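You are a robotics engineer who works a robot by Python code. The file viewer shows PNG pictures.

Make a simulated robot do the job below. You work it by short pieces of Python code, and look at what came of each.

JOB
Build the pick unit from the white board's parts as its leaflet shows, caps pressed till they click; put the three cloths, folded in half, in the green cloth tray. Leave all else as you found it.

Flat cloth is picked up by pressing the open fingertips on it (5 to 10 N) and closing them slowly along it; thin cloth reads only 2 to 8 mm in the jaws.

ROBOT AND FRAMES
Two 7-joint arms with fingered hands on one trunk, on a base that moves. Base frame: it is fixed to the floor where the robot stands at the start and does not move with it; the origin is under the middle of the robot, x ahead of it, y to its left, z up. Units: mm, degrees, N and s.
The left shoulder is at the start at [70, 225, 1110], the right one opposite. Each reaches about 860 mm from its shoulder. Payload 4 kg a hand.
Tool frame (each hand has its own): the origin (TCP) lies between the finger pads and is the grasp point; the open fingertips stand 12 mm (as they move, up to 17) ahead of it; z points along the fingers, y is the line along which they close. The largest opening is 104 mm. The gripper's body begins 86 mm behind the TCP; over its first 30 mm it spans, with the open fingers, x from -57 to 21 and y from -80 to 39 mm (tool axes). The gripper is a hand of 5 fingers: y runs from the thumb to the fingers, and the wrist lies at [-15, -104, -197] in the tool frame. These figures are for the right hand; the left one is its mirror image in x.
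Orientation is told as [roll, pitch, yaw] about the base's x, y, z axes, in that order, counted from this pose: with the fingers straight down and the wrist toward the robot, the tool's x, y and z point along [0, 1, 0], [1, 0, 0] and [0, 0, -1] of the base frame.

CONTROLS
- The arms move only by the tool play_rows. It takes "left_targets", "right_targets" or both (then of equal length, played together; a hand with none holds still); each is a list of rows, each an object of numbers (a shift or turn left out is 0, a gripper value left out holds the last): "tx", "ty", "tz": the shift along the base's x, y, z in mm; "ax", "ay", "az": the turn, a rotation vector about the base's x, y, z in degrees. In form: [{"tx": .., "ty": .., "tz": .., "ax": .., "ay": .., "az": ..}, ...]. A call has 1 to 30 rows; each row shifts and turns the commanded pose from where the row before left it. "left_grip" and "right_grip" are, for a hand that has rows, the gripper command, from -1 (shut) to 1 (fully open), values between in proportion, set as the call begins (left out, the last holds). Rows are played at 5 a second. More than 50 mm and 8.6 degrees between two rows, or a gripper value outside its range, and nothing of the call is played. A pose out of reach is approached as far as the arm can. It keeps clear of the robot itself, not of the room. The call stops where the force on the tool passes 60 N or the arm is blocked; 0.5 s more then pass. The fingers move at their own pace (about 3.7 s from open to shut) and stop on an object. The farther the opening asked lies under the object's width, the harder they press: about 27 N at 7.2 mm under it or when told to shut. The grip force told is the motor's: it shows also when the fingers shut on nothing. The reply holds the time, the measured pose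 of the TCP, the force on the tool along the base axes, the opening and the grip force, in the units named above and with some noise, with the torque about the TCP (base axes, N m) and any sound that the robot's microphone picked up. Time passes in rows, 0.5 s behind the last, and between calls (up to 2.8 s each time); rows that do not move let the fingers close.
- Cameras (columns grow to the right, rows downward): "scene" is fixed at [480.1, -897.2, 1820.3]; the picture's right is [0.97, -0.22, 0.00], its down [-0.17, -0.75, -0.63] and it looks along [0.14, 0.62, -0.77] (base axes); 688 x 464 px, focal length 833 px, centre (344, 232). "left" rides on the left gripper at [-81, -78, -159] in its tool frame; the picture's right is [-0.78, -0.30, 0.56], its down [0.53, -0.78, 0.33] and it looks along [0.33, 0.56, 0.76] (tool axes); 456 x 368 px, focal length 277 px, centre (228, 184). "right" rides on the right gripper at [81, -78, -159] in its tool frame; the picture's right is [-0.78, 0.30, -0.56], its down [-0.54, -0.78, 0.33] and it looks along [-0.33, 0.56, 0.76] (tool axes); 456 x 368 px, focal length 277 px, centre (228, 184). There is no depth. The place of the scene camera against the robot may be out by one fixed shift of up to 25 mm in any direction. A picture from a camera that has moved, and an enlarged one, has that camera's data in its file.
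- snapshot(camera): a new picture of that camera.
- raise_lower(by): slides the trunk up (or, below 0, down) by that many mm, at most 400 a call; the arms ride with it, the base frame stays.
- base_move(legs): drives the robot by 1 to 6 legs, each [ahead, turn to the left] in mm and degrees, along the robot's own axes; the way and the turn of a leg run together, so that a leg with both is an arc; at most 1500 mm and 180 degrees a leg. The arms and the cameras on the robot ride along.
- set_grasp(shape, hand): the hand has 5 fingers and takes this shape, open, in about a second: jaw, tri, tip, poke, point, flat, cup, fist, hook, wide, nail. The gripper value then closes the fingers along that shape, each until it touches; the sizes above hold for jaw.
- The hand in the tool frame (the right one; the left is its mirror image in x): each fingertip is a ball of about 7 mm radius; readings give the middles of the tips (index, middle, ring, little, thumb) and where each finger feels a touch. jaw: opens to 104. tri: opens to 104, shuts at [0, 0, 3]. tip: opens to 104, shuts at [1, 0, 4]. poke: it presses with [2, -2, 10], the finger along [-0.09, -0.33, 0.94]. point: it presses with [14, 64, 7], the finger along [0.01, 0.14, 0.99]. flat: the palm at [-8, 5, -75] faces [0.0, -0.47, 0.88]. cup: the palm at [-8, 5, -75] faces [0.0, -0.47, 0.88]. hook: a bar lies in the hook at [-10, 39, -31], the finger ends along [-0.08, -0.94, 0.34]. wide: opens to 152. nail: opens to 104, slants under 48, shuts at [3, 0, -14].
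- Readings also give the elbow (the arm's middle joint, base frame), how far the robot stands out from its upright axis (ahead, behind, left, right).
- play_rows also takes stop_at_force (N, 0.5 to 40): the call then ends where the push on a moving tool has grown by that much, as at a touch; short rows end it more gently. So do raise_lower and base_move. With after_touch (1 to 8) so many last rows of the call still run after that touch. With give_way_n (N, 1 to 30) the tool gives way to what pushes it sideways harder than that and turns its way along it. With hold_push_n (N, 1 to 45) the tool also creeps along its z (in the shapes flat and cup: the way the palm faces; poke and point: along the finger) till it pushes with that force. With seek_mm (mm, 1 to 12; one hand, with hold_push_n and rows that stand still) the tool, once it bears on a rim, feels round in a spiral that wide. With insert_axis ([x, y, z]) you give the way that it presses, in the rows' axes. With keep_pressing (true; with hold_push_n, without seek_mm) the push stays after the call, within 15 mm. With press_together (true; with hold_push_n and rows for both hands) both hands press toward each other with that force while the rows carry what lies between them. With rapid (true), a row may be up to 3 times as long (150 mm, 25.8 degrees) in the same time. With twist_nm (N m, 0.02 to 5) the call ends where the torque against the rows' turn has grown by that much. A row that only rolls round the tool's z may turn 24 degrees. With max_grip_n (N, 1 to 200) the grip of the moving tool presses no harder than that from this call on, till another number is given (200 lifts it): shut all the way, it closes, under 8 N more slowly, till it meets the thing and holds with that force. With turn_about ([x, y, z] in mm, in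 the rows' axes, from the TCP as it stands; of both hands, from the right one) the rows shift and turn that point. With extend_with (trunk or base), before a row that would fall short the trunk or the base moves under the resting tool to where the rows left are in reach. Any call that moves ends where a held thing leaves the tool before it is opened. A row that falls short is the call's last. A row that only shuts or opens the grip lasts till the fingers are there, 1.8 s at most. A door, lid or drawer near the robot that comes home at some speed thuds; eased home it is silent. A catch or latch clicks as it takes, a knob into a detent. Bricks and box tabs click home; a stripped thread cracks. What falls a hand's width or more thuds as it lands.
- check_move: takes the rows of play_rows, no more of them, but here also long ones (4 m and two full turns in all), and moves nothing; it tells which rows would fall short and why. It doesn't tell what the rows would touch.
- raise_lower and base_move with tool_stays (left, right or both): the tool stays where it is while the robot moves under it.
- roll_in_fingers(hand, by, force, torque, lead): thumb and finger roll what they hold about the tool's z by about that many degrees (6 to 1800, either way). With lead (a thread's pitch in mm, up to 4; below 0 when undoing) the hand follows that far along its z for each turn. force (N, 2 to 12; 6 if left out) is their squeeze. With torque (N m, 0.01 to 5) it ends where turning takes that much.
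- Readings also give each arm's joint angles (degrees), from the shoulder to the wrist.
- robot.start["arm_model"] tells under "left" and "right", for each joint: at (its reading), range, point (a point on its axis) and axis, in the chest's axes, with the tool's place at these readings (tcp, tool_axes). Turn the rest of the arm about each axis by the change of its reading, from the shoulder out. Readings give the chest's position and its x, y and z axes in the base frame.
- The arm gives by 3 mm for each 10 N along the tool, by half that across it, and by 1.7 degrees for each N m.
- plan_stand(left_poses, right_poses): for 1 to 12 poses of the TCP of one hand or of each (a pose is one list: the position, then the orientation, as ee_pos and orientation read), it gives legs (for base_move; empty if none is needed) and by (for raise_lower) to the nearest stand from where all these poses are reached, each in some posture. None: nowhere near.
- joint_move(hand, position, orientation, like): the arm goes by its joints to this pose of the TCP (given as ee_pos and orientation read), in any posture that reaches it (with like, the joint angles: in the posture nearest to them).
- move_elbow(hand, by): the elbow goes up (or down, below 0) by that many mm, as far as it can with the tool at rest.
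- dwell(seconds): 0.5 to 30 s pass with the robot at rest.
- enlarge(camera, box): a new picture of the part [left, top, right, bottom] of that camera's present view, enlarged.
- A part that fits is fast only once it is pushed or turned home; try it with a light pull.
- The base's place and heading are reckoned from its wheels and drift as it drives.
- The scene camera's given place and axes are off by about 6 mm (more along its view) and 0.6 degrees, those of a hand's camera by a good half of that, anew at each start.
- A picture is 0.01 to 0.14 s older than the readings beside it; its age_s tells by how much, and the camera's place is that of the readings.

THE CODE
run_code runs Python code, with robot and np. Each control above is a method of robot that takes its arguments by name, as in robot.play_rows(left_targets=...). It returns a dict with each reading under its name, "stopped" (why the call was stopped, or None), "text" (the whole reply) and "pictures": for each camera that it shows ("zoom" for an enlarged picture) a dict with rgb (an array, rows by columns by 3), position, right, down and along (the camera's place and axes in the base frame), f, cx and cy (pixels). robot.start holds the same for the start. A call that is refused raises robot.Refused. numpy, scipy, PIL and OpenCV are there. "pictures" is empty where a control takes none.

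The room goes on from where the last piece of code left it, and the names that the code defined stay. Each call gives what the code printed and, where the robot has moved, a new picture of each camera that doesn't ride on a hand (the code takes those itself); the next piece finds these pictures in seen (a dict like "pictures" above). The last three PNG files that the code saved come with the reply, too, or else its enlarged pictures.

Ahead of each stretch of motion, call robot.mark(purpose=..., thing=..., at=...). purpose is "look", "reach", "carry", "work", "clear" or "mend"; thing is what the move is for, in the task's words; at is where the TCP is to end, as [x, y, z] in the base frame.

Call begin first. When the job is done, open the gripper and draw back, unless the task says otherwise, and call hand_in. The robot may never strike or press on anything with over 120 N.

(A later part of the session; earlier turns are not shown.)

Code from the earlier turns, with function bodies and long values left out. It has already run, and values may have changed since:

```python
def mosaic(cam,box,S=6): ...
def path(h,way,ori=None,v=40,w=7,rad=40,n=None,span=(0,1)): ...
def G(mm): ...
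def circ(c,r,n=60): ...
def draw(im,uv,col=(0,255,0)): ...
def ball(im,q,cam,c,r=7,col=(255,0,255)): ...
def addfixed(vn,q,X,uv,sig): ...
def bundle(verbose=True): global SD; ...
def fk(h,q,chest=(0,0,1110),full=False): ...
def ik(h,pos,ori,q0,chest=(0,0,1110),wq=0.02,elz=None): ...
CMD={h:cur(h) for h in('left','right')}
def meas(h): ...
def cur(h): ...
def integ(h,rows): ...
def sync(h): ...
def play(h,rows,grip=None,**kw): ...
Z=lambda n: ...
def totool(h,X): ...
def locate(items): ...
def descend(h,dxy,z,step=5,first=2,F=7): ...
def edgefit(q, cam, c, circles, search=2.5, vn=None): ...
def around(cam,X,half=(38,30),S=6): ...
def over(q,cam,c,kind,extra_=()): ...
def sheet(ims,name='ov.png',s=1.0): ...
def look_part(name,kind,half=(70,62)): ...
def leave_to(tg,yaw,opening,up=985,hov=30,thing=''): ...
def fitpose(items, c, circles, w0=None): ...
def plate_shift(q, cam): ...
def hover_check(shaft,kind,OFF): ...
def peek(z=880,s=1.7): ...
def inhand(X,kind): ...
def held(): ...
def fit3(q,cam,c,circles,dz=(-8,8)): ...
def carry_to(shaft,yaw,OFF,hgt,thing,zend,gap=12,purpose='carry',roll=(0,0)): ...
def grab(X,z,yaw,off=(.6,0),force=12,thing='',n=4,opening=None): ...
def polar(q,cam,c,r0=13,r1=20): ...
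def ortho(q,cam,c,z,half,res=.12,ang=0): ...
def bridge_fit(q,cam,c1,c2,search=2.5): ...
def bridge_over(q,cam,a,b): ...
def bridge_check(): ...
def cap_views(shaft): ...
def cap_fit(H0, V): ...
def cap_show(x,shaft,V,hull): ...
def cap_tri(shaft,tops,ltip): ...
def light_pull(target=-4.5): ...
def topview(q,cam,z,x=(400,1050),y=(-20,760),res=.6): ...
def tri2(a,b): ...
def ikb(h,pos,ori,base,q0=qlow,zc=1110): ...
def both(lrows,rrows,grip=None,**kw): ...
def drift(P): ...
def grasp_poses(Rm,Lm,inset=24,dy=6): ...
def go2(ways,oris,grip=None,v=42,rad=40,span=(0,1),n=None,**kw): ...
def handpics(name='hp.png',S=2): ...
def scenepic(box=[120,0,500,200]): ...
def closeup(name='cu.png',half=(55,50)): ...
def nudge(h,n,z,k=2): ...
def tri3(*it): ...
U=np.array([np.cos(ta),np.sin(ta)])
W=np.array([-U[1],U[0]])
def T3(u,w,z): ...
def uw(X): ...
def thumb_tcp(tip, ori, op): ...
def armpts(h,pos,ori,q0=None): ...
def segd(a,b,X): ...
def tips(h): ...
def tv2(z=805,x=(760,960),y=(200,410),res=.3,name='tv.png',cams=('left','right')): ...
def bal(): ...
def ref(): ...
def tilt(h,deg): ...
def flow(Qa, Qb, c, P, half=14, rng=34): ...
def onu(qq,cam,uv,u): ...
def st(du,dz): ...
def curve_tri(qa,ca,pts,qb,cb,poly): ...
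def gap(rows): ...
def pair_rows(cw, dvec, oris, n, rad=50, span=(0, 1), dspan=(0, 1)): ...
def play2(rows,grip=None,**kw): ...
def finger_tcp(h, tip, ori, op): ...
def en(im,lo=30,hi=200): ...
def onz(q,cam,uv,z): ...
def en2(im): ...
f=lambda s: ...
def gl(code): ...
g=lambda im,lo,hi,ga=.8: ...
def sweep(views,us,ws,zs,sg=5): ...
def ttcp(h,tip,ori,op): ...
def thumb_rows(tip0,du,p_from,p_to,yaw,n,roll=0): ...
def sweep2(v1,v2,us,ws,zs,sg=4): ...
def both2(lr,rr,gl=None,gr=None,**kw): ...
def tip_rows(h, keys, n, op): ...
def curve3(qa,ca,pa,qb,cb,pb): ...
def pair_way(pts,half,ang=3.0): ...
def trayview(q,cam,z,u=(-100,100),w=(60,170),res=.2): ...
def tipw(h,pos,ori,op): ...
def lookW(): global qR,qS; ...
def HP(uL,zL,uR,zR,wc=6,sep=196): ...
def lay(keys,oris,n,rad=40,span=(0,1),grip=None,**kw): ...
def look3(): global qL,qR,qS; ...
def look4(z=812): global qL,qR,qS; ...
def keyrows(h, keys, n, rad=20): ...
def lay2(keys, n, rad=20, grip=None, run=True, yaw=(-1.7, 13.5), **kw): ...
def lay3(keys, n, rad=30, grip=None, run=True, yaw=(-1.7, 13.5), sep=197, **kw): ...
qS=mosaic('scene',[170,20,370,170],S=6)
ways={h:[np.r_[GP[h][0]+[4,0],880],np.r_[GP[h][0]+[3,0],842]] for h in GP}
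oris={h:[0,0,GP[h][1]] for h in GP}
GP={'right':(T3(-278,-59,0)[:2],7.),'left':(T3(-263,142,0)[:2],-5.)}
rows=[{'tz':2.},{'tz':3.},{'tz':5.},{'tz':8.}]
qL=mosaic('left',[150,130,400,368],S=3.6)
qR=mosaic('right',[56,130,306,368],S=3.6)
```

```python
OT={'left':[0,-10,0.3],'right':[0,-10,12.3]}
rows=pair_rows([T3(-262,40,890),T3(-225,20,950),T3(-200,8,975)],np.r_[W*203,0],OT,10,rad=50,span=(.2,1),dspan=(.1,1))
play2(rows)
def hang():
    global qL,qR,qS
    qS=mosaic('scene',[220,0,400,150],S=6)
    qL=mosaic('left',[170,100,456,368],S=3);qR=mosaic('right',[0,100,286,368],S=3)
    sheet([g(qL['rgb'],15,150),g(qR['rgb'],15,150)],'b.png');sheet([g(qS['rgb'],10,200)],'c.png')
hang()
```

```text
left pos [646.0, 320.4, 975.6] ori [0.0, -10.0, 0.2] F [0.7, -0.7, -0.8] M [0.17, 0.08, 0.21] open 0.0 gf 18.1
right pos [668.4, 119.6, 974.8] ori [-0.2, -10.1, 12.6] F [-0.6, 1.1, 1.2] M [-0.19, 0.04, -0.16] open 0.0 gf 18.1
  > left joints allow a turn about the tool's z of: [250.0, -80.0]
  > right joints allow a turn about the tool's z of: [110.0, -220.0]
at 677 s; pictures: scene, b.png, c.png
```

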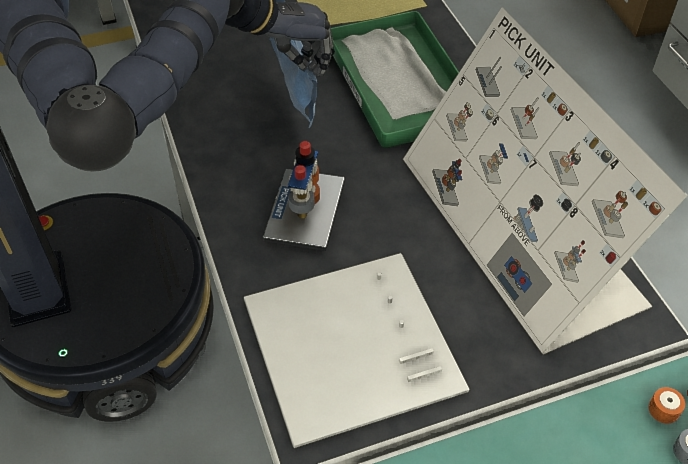

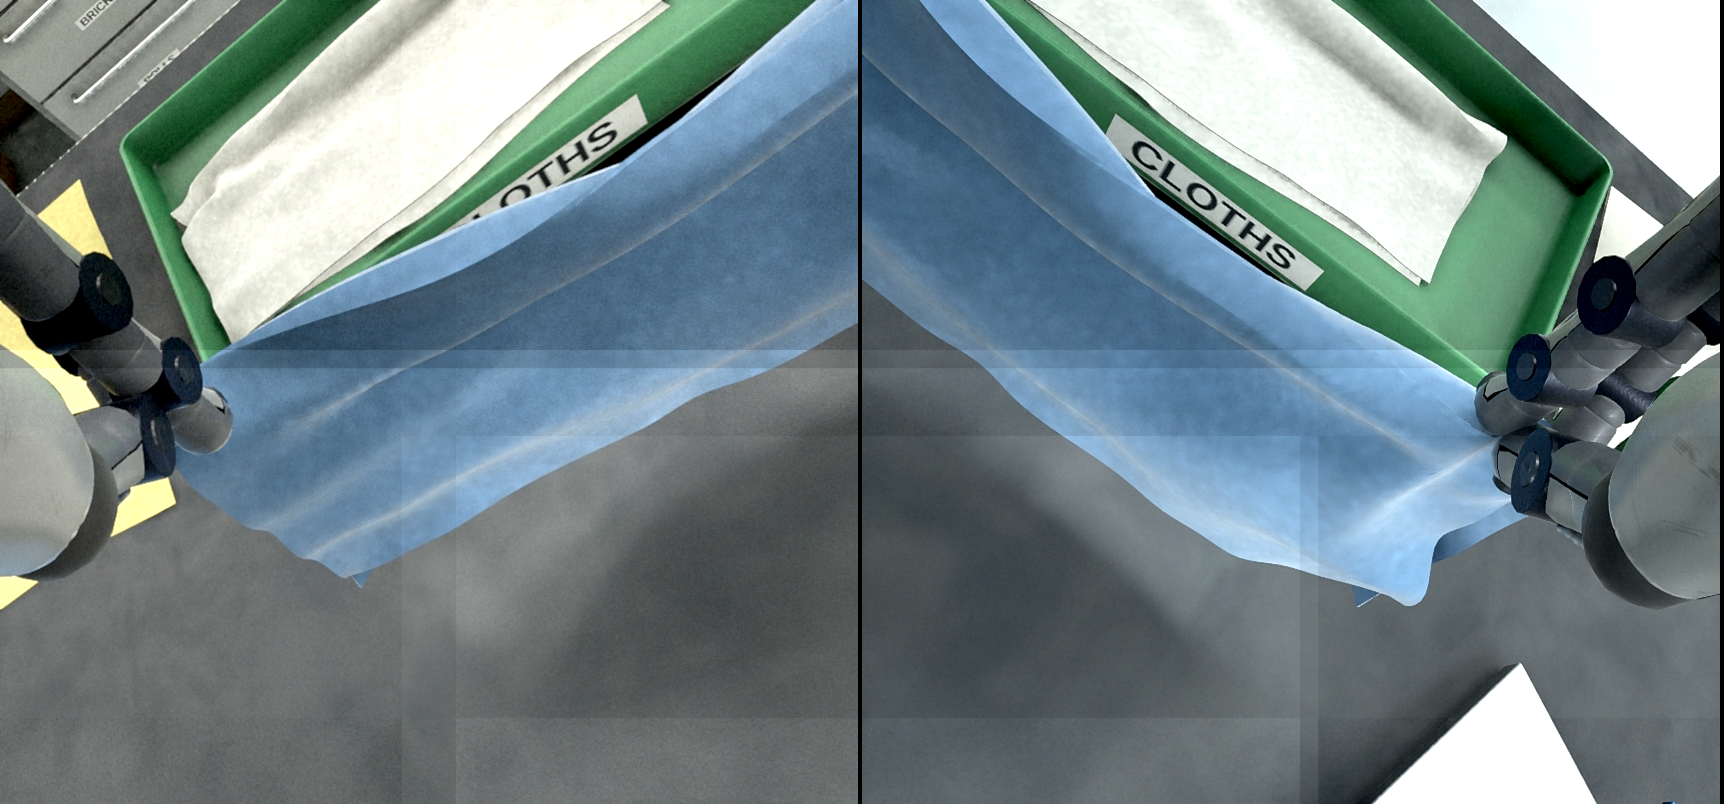

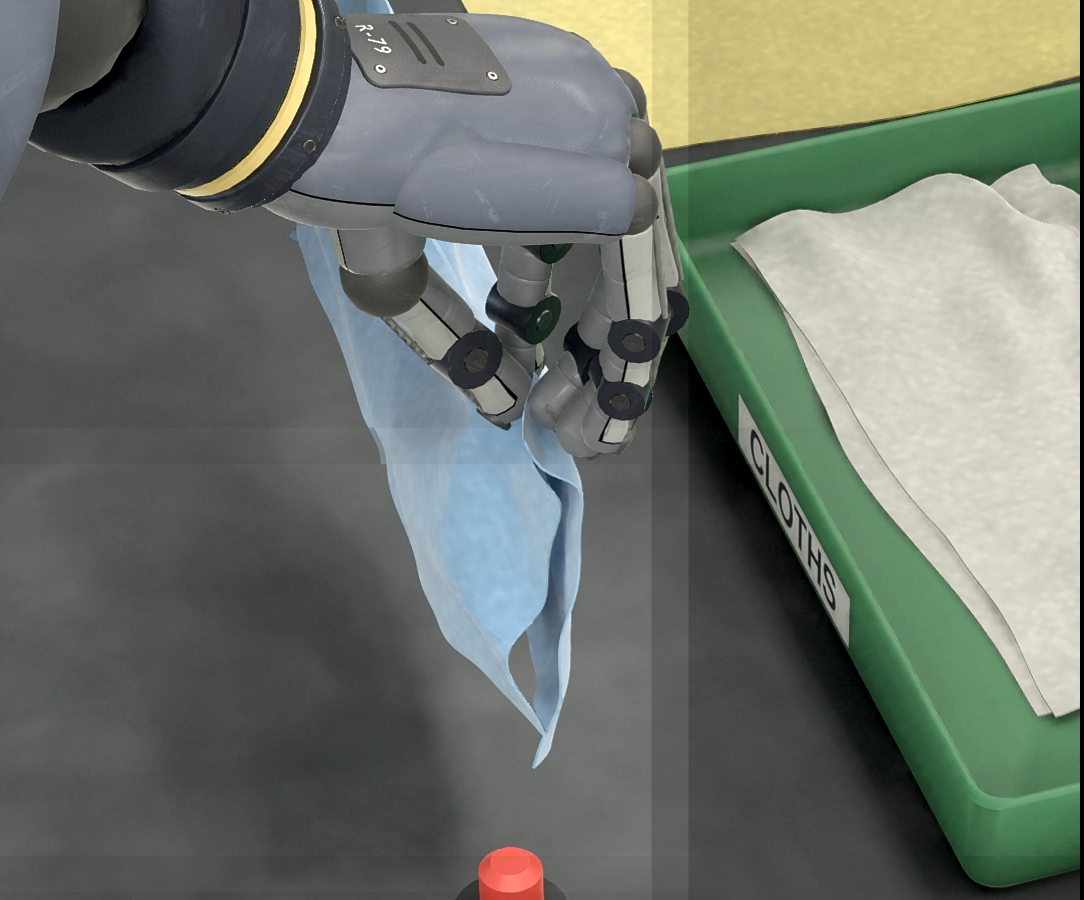

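```python
robot.mark(purpose='work',thing='blue cloth',at=T3(-200,-93,975).round().tolist())
rows=[{'tx':float(U[0]*d),'ty':float(U[1]*d)} for d in(-40,80,-40,-40,80,-40,-30,30)]+Z(3)
r=both(rows,rows,rapid=True)
hang()
```

```text
left pos [645.4, 321.0, 975.6] ori [0.0, -10.3, 0.2] F [1.0, -1.7, -0.2] M [0.28, 0.15, 0.19] open 0.0 gf 18.4
right pos [667.8, 119.3, 974.8] ori [0.0, -10.3, 12.4] F [-0.7, 0.8, 1.6] M [-0.21, 0.06, -0.15] open 0.0 gf 18.3
  > left_mean force: [0.97, -0.53, -0.44]
  > right_mean force: [-0.33, 1.23, 0.78]
  > left joints allow a turn about the tool's z of: [250.0, -80.0]
  > right joints allow a turn about the tool's z of: [110.0, -220.0]
at 682 s; pictures: scene, b.png, c.png
```

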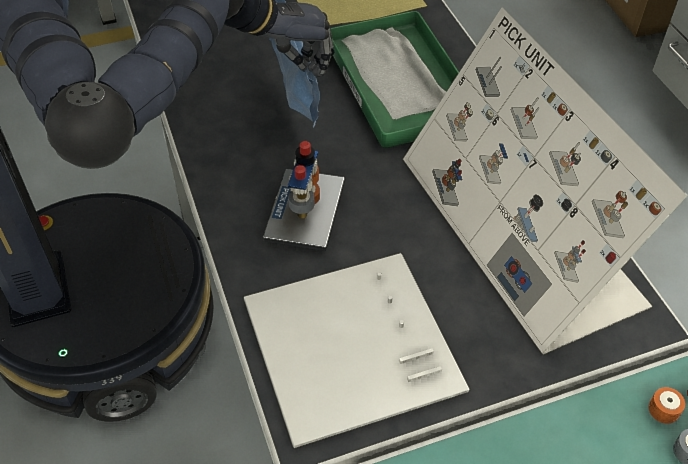

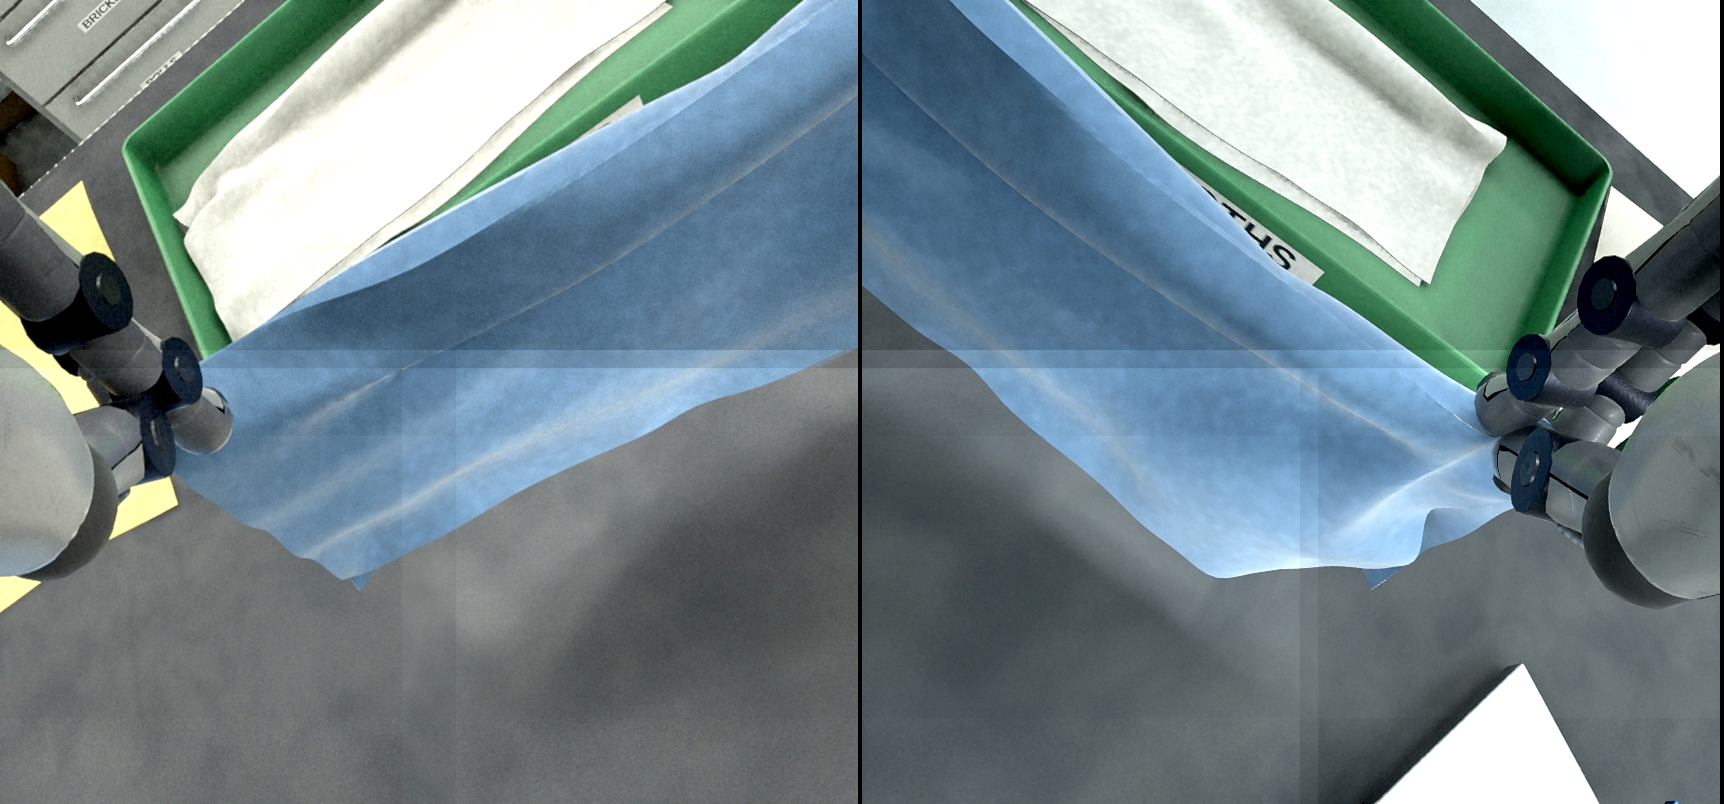

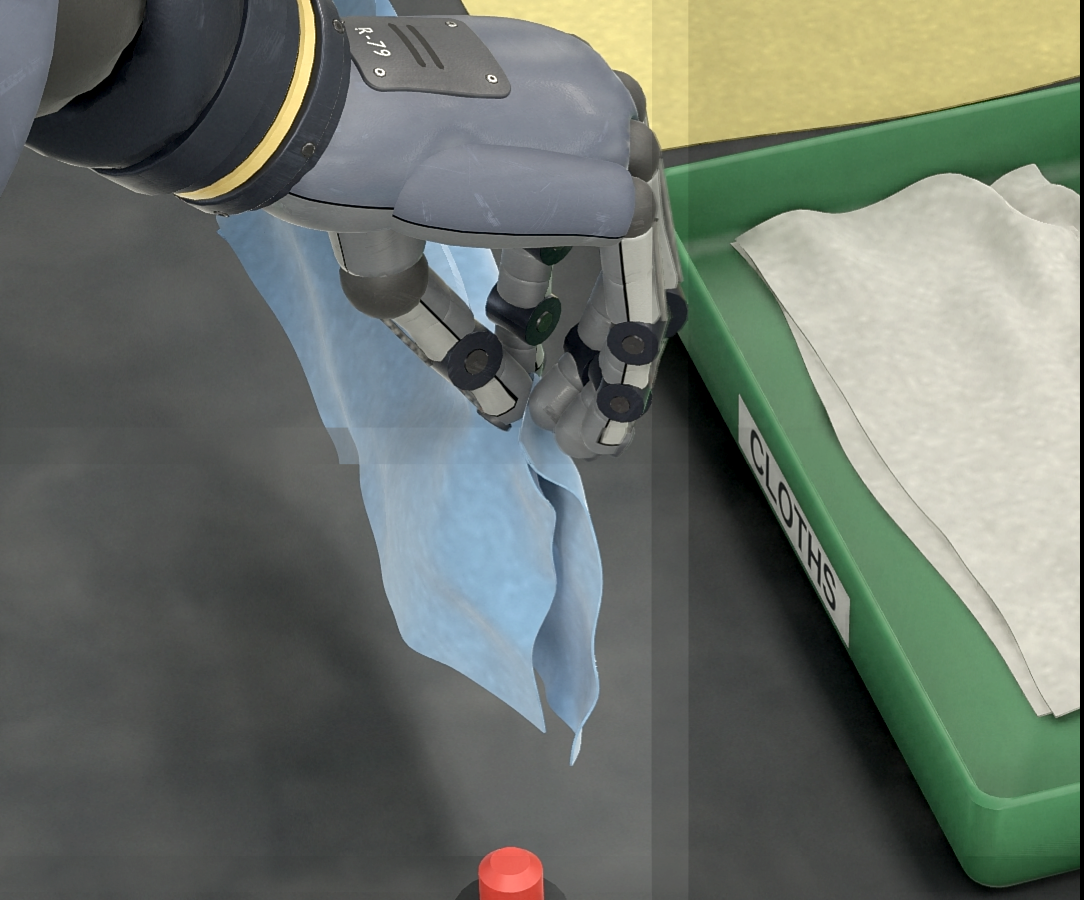

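```python
hang()
for h in GP: print([np.r_[uw(x),x[2]].tolist() for x in tips(h)[[0,1,4]]])
```

```text
[[-203.0, -84.7, 971.7], [-199.1, -104.0, 971.4], [-210.4, -95.6, 970.9]]
[[-206.7, 104.2, 972.8], [-188.7, 119.4, 973.1], [-199.1, 113.5, 976.6]]
at 682 s; pictures: b.png, c.png
```

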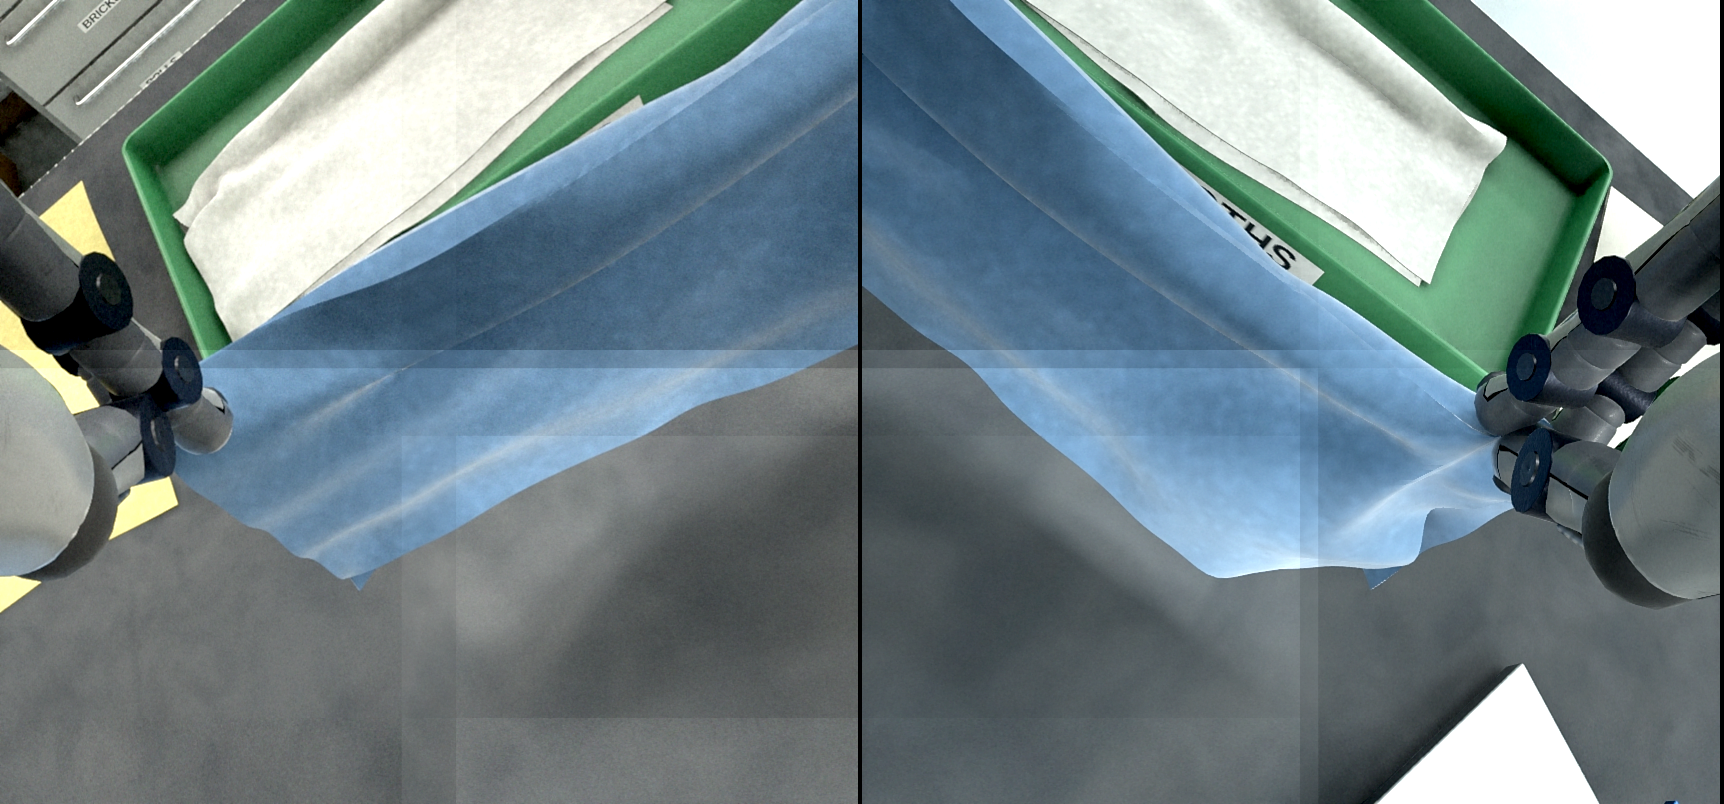

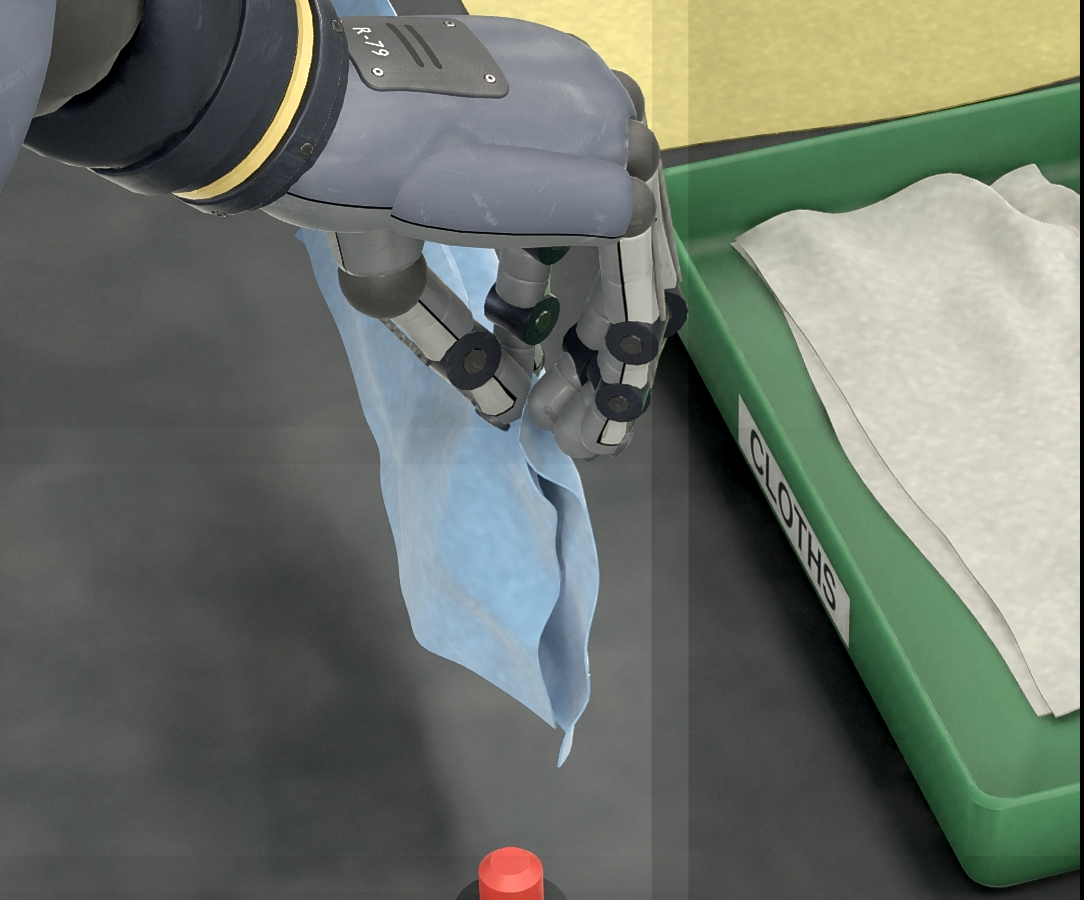

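```python
for nm,it in [('L',((qL,'left',(359,590)),(qS,'scene',(294,236)))),('R',((qR,'right',(1372-862,589)),(qS,'scene',(561,766)))),('bulge',((qR,'right',(1218-862,577)),(qS,'scene',(418,642))))]:
    X,e=tri3(*it);print(nm,X,uw(X),e)
qs=mosaic('scene',[300,0,470,160],S=6);sheet([trayview(qs,'scene',808,w=(-160,170),res=.35)],'a.png')
KC=[(7,-150,950,-14,-145,950,-12),(7,-112,922,-20,-104,922,-15),(7,-62,912,-25,-54,912,-18),(7,-10,886,-30,-2,886,-20),(7,34,852,-34,42,852,-20),(7,50,840,-34,58,840,-20)]
rows=lay3(KC,18,rad=25,run=False,yaw=(0.3,12.3),sep=203);print(robot.check_move(left_targets=rows['left'],right_targets=rows['right'])['text'])
```

```text
L [633. 336. 866.] [-211.   125.9] [0.2, 0.2]
R [665.  96. 857.] [-205.5 -116.2] [0.3, 0.3]
bulge [634. 141. 871.] [-231.4  -68. ] [0.2, 0.2]
every row is in reach
left fingertips at the last pose, as now bent (base frame): [[890.0, 341.0, 835.0], [905.0, 358.0, 842.0], [894.0, 375.0, 839.0], [889.0, 390.0, 850.0], [895.0, 351.0, 841.0]]
right fingertips at the last pose, as now bent (base frame): [[921.0, 155.0, 837.0], [927.0, 136.0, 837.0], [931.0, 120.0, 840.0], [932.0, 104.0, 852.0], [916.0, 144.0, 835.0]]
at 682 s; pictures: scene, a.png
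```

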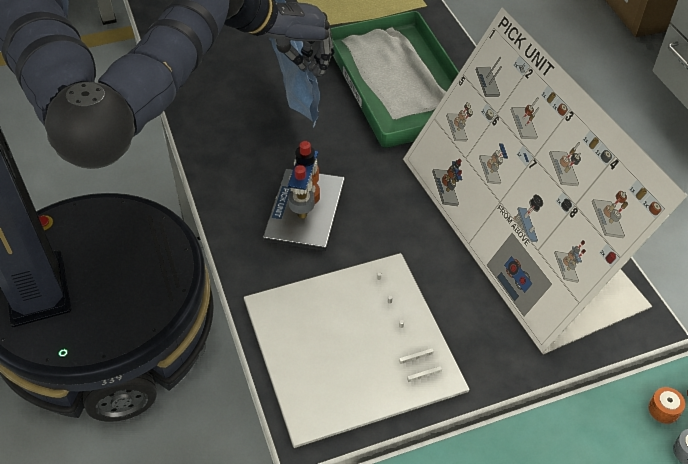

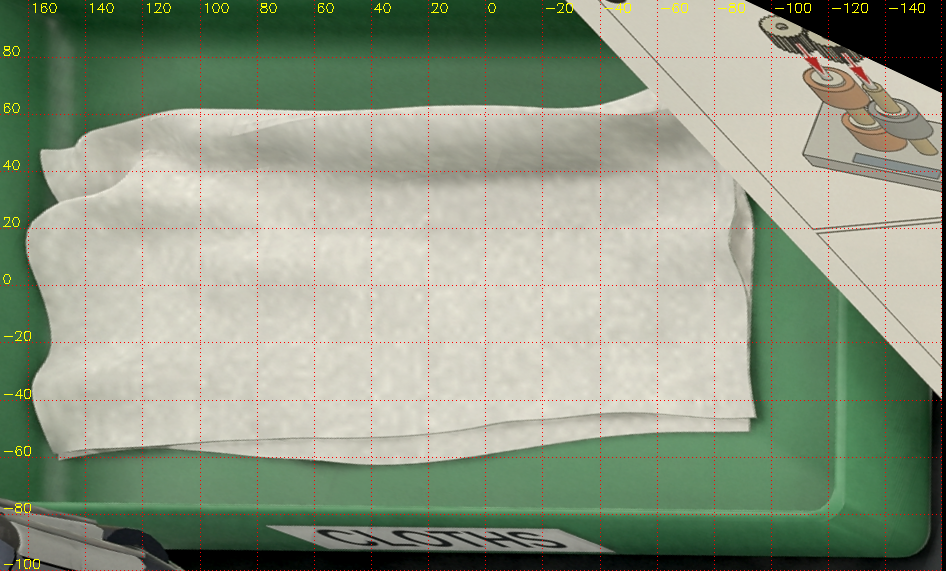

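```python
KC=[(8,-155,950,-14,-145,950,-12),(8,-116,921,-20,-104,924,-15),(8,-66,911,-25,-54,914,-18),(8,-14,885,-30,-2,888,-20),(8,28,853,-32,40,854,-20),(8,44,840,-32,56,840,-20)]
robot.mark(purpose='carry',thing='blue cloth',at=T3(56,-93,840).round().tolist())
lay3(KC,18,rad=25,yaw=(0.3,12.3),sep=203)
look4()
```

```text
left pos [888.5, 347.1, 839.0] ori [-0.3, -31.9, 0.3] F [-0.5, 0.7, -1.1] M [-0.04, -0.15, 0.03] open 0.0 gf 17.9
right pos [922.4, 147.6, 840.2] ori [0.0, -19.8, 12.5] F [-1.1, 2.4, 0.7] M [-0.31, -0.02, -0.18] open 0.0 gf 18.2
  > left joints allow a turn about the tool's z of: [110.0, -50.0]
  > right joints allow a turn about the tool's z of: [120.0, -80.0]
at 686 s; pictures: scene, b.png, c.png, a.png
```

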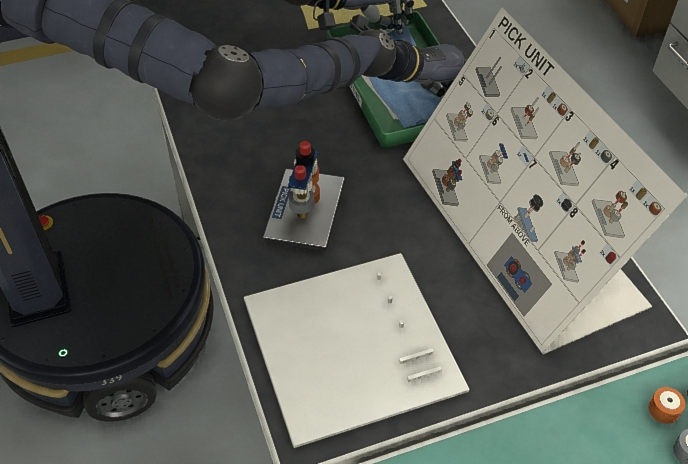

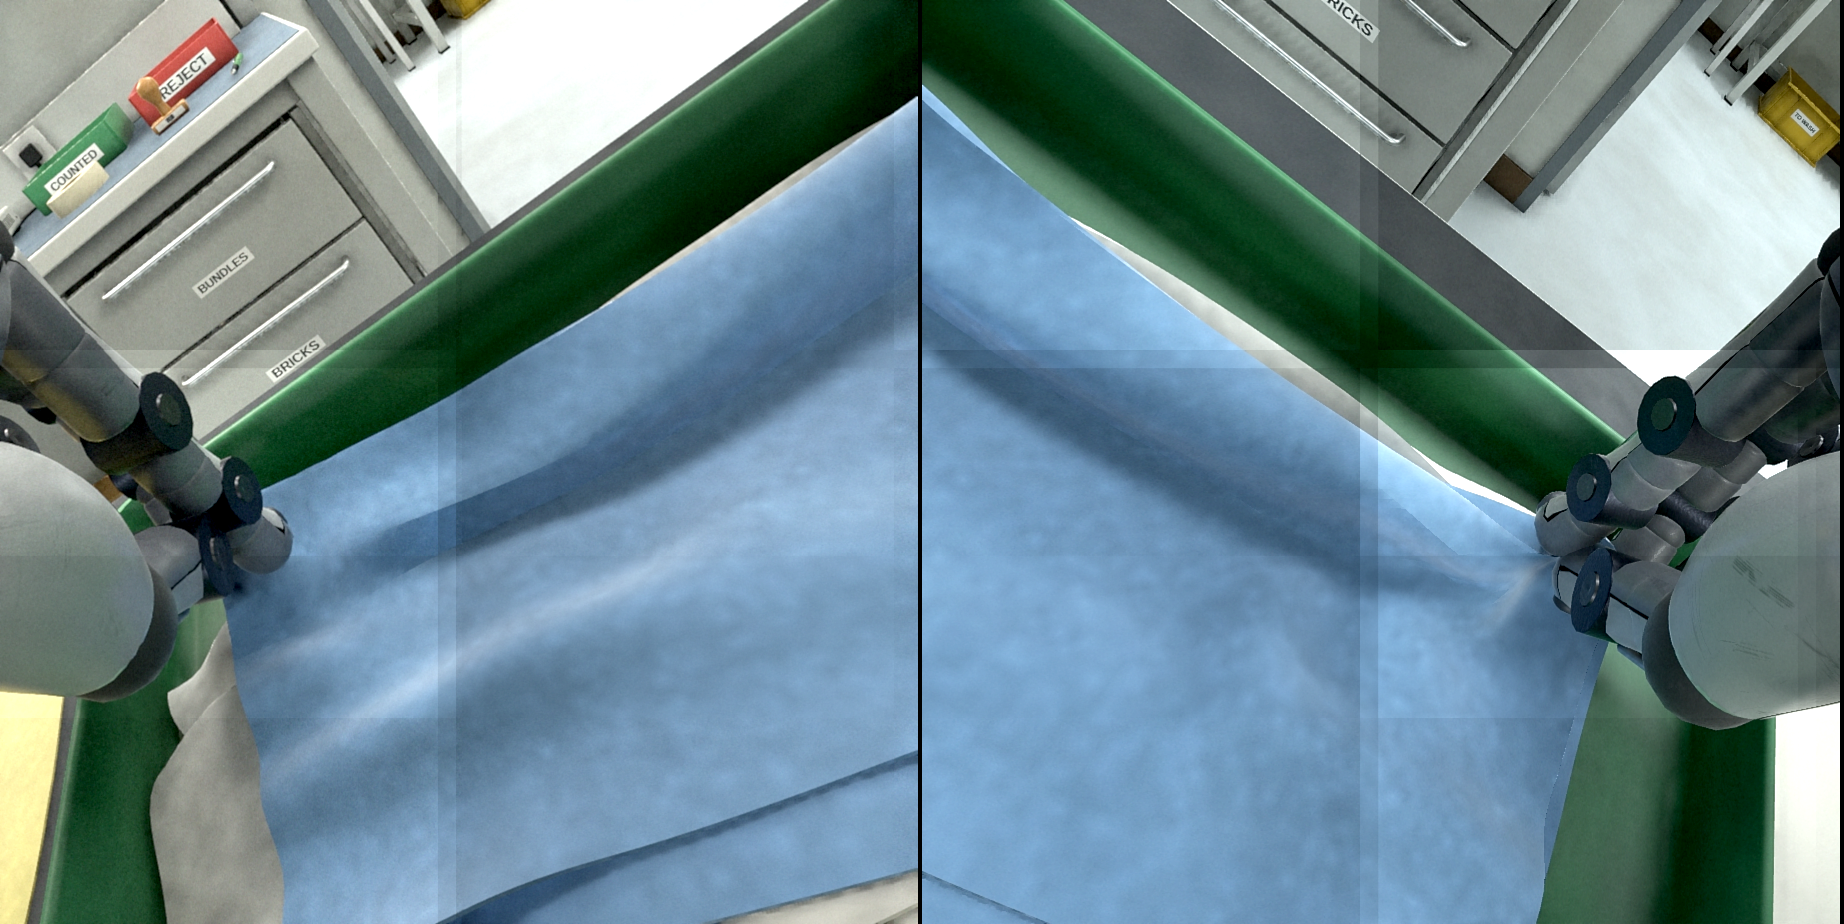

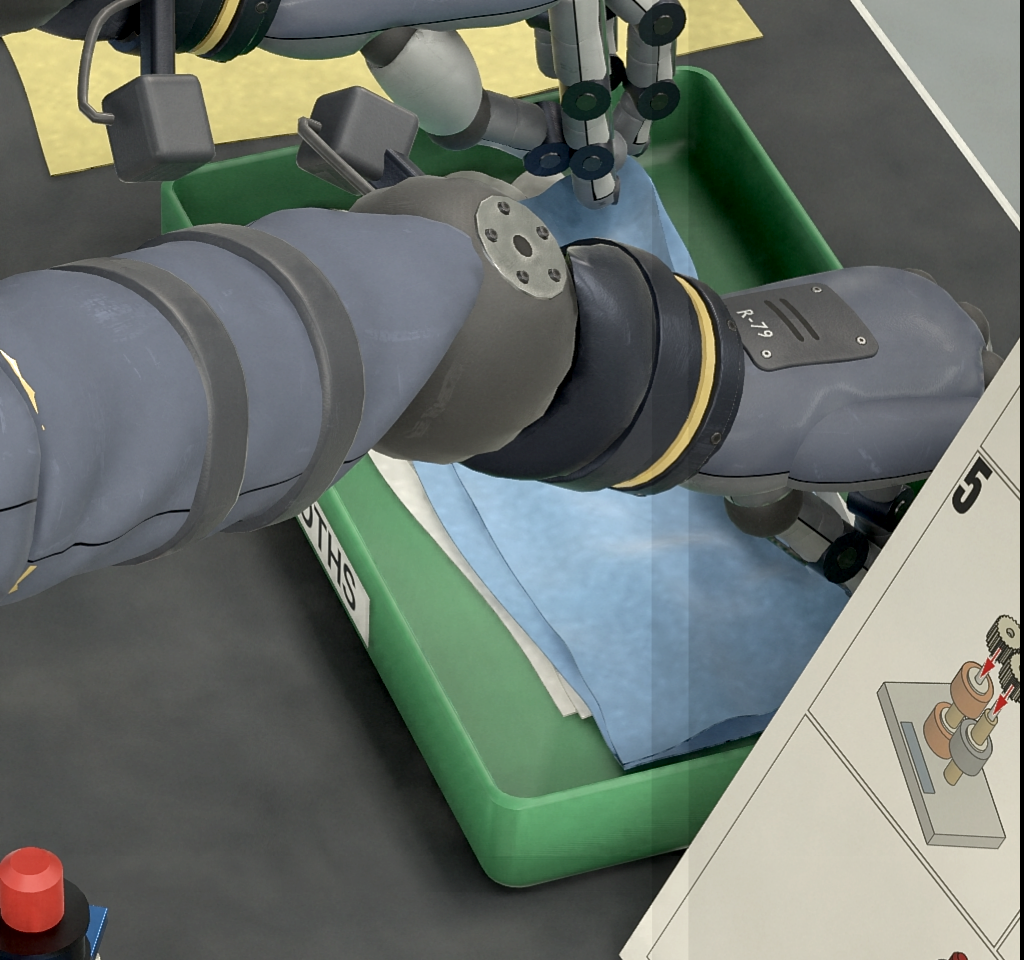

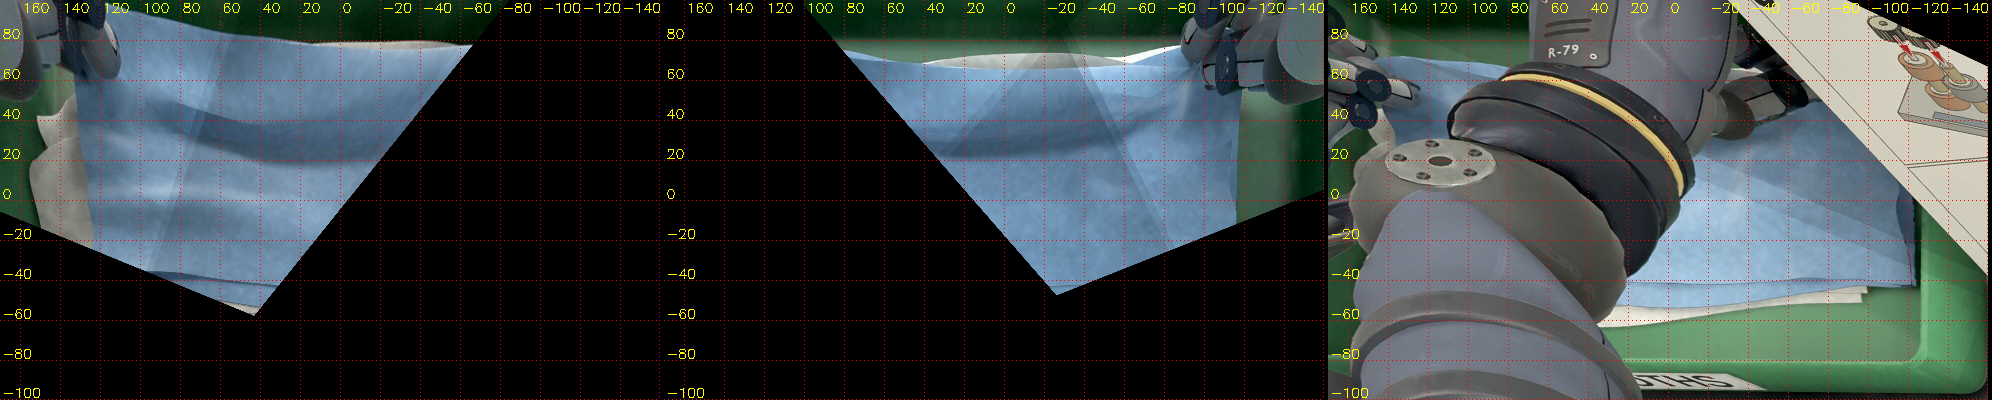

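```python
for pl,pr in((0,8),(-5,8),(-10,8),(-15,8)):
    rows=lay3([(8,48,836,pl,58,835,pr)],6,run=False,yaw=(0.3,12.3),sep=203);print(pl,robot.check_move(left_targets=rows['left'],right_targets=rows['right'])['text'][:250])
```

```text
0 every row is in reach
left fingertips at the last pose, as now bent (base frame): [[886.0, 342.0, 835.0], [902.0, 359.0, 832.0], [892.0, 376.0, 837.0], [894.0, 391.0, 849.0], [894.0, 352.0, 837.0]]
right fingertips at the last pose, as now bent (base
-5 every row is in reach
left fingertips at the last pose, as now bent (base frame): [[886.0, 342.0, 835.0], [902.0, 359.0, 833.0], [892.0, 376.0, 837.0], [893.0, 391.0, 849.0], [894.0, 352.0, 838.0]]
right fingertips at the last pose, as now bent (base
-10 every row is in reach
left fingertips at the last pose, as now bent (base frame): [[886.0, 342.0, 834.0], [903.0, 359.0, 834.0], [892.0, 376.0, 836.0], [892.0, 391.0, 849.0], [894.0, 352.0, 838.0]]
right fingertips at the last pose, as now bent (base
-15 every row is in reach
left fingertips at the last pose, as now bent (base frame): [[887.0, 342.0, 834.0], [903.0, 359.0, 835.0], [892.0, 376.0, 836.0], [891.0, 391.0, 849.0], [894.0, 352.0, 838.0]]
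right fingertips at the last pose, as now bent (base
at 686 s; pictures: scene
```

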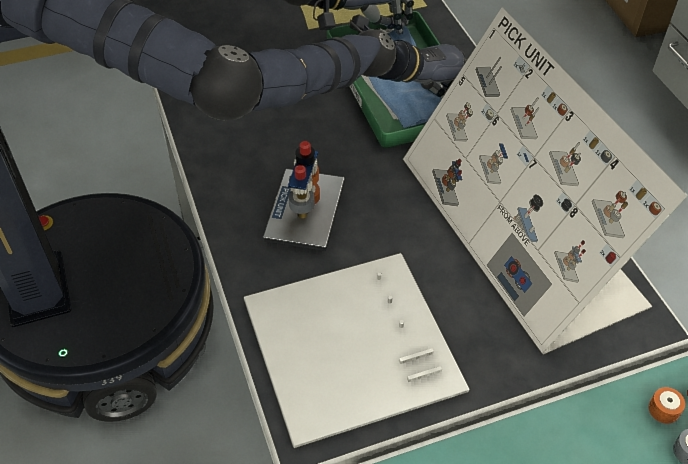

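```python
robot.mark(purpose='carry',thing='blue cloth',at=T3(58,-93,835).round().tolist())
lay3([(8,48,836,-3,58,835,6)],6,yaw=(0.3,12.3),sep=203)
robot.mark(purpose='clear',thing='blue cloth',at=T3(62,-93,890).round().tolist())
f=lambda d,z=0.:{'tx':float(U[0]*d),'ty':float(U[1]*d),'tz':z}
rows={'left':[f(1.5),f(2,1.),f(2,3.),f(1,8.),f(0,15.),f(-2,18.),f(-2,10.)],'right':[f(1.5),f(2,1.),f(2,3.),f(1,8.),f(0,15.),f(-2,18.),f(-2,10.)]}
play2(rows,G(18))
look4()
```

```text
left pos [891.7, 348.1, 836.6] ori [0.1, -3.0, 0.2] F [0.5, -0.5, 0.4] M [0.04, 0.21, 0.05] open 0.0 gf 17.5
right pos [924.6, 147.2, 835.0] ori [-0.1, 5.9, 12.0] F [0.6, 1.8, 1.1] M [-0.34, 0.01, -0.2] open 0.0 gf 17.3
  > left joints allow a turn about the tool's z of: [40.0, -20.0]
  > right joints allow a turn about the tool's z of: [70.0, -30.0]
left pos [894.8, 348.7, 891.0] ori [0.1, -3.1, 0.3] F [-0.9, -0.6, 0.8] M [-0.08, 0.04, 0.11] open 18.6 gf 0.0
right pos [927.1, 147.9, 890.0] ori [-0.1, 5.8, 12.0] F [0.9, 0.7, 0.6] M [-0.06, 0.1, -0.08] open 17.9 gf 0.1
  > left joints allow a turn about the tool's z of: [50.0, -20.0]
  > right joints allow a turn about the tool's z of: [70.0, -40.0]
at 690 s; pictures: scene, b.png, c.png, a.png
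```

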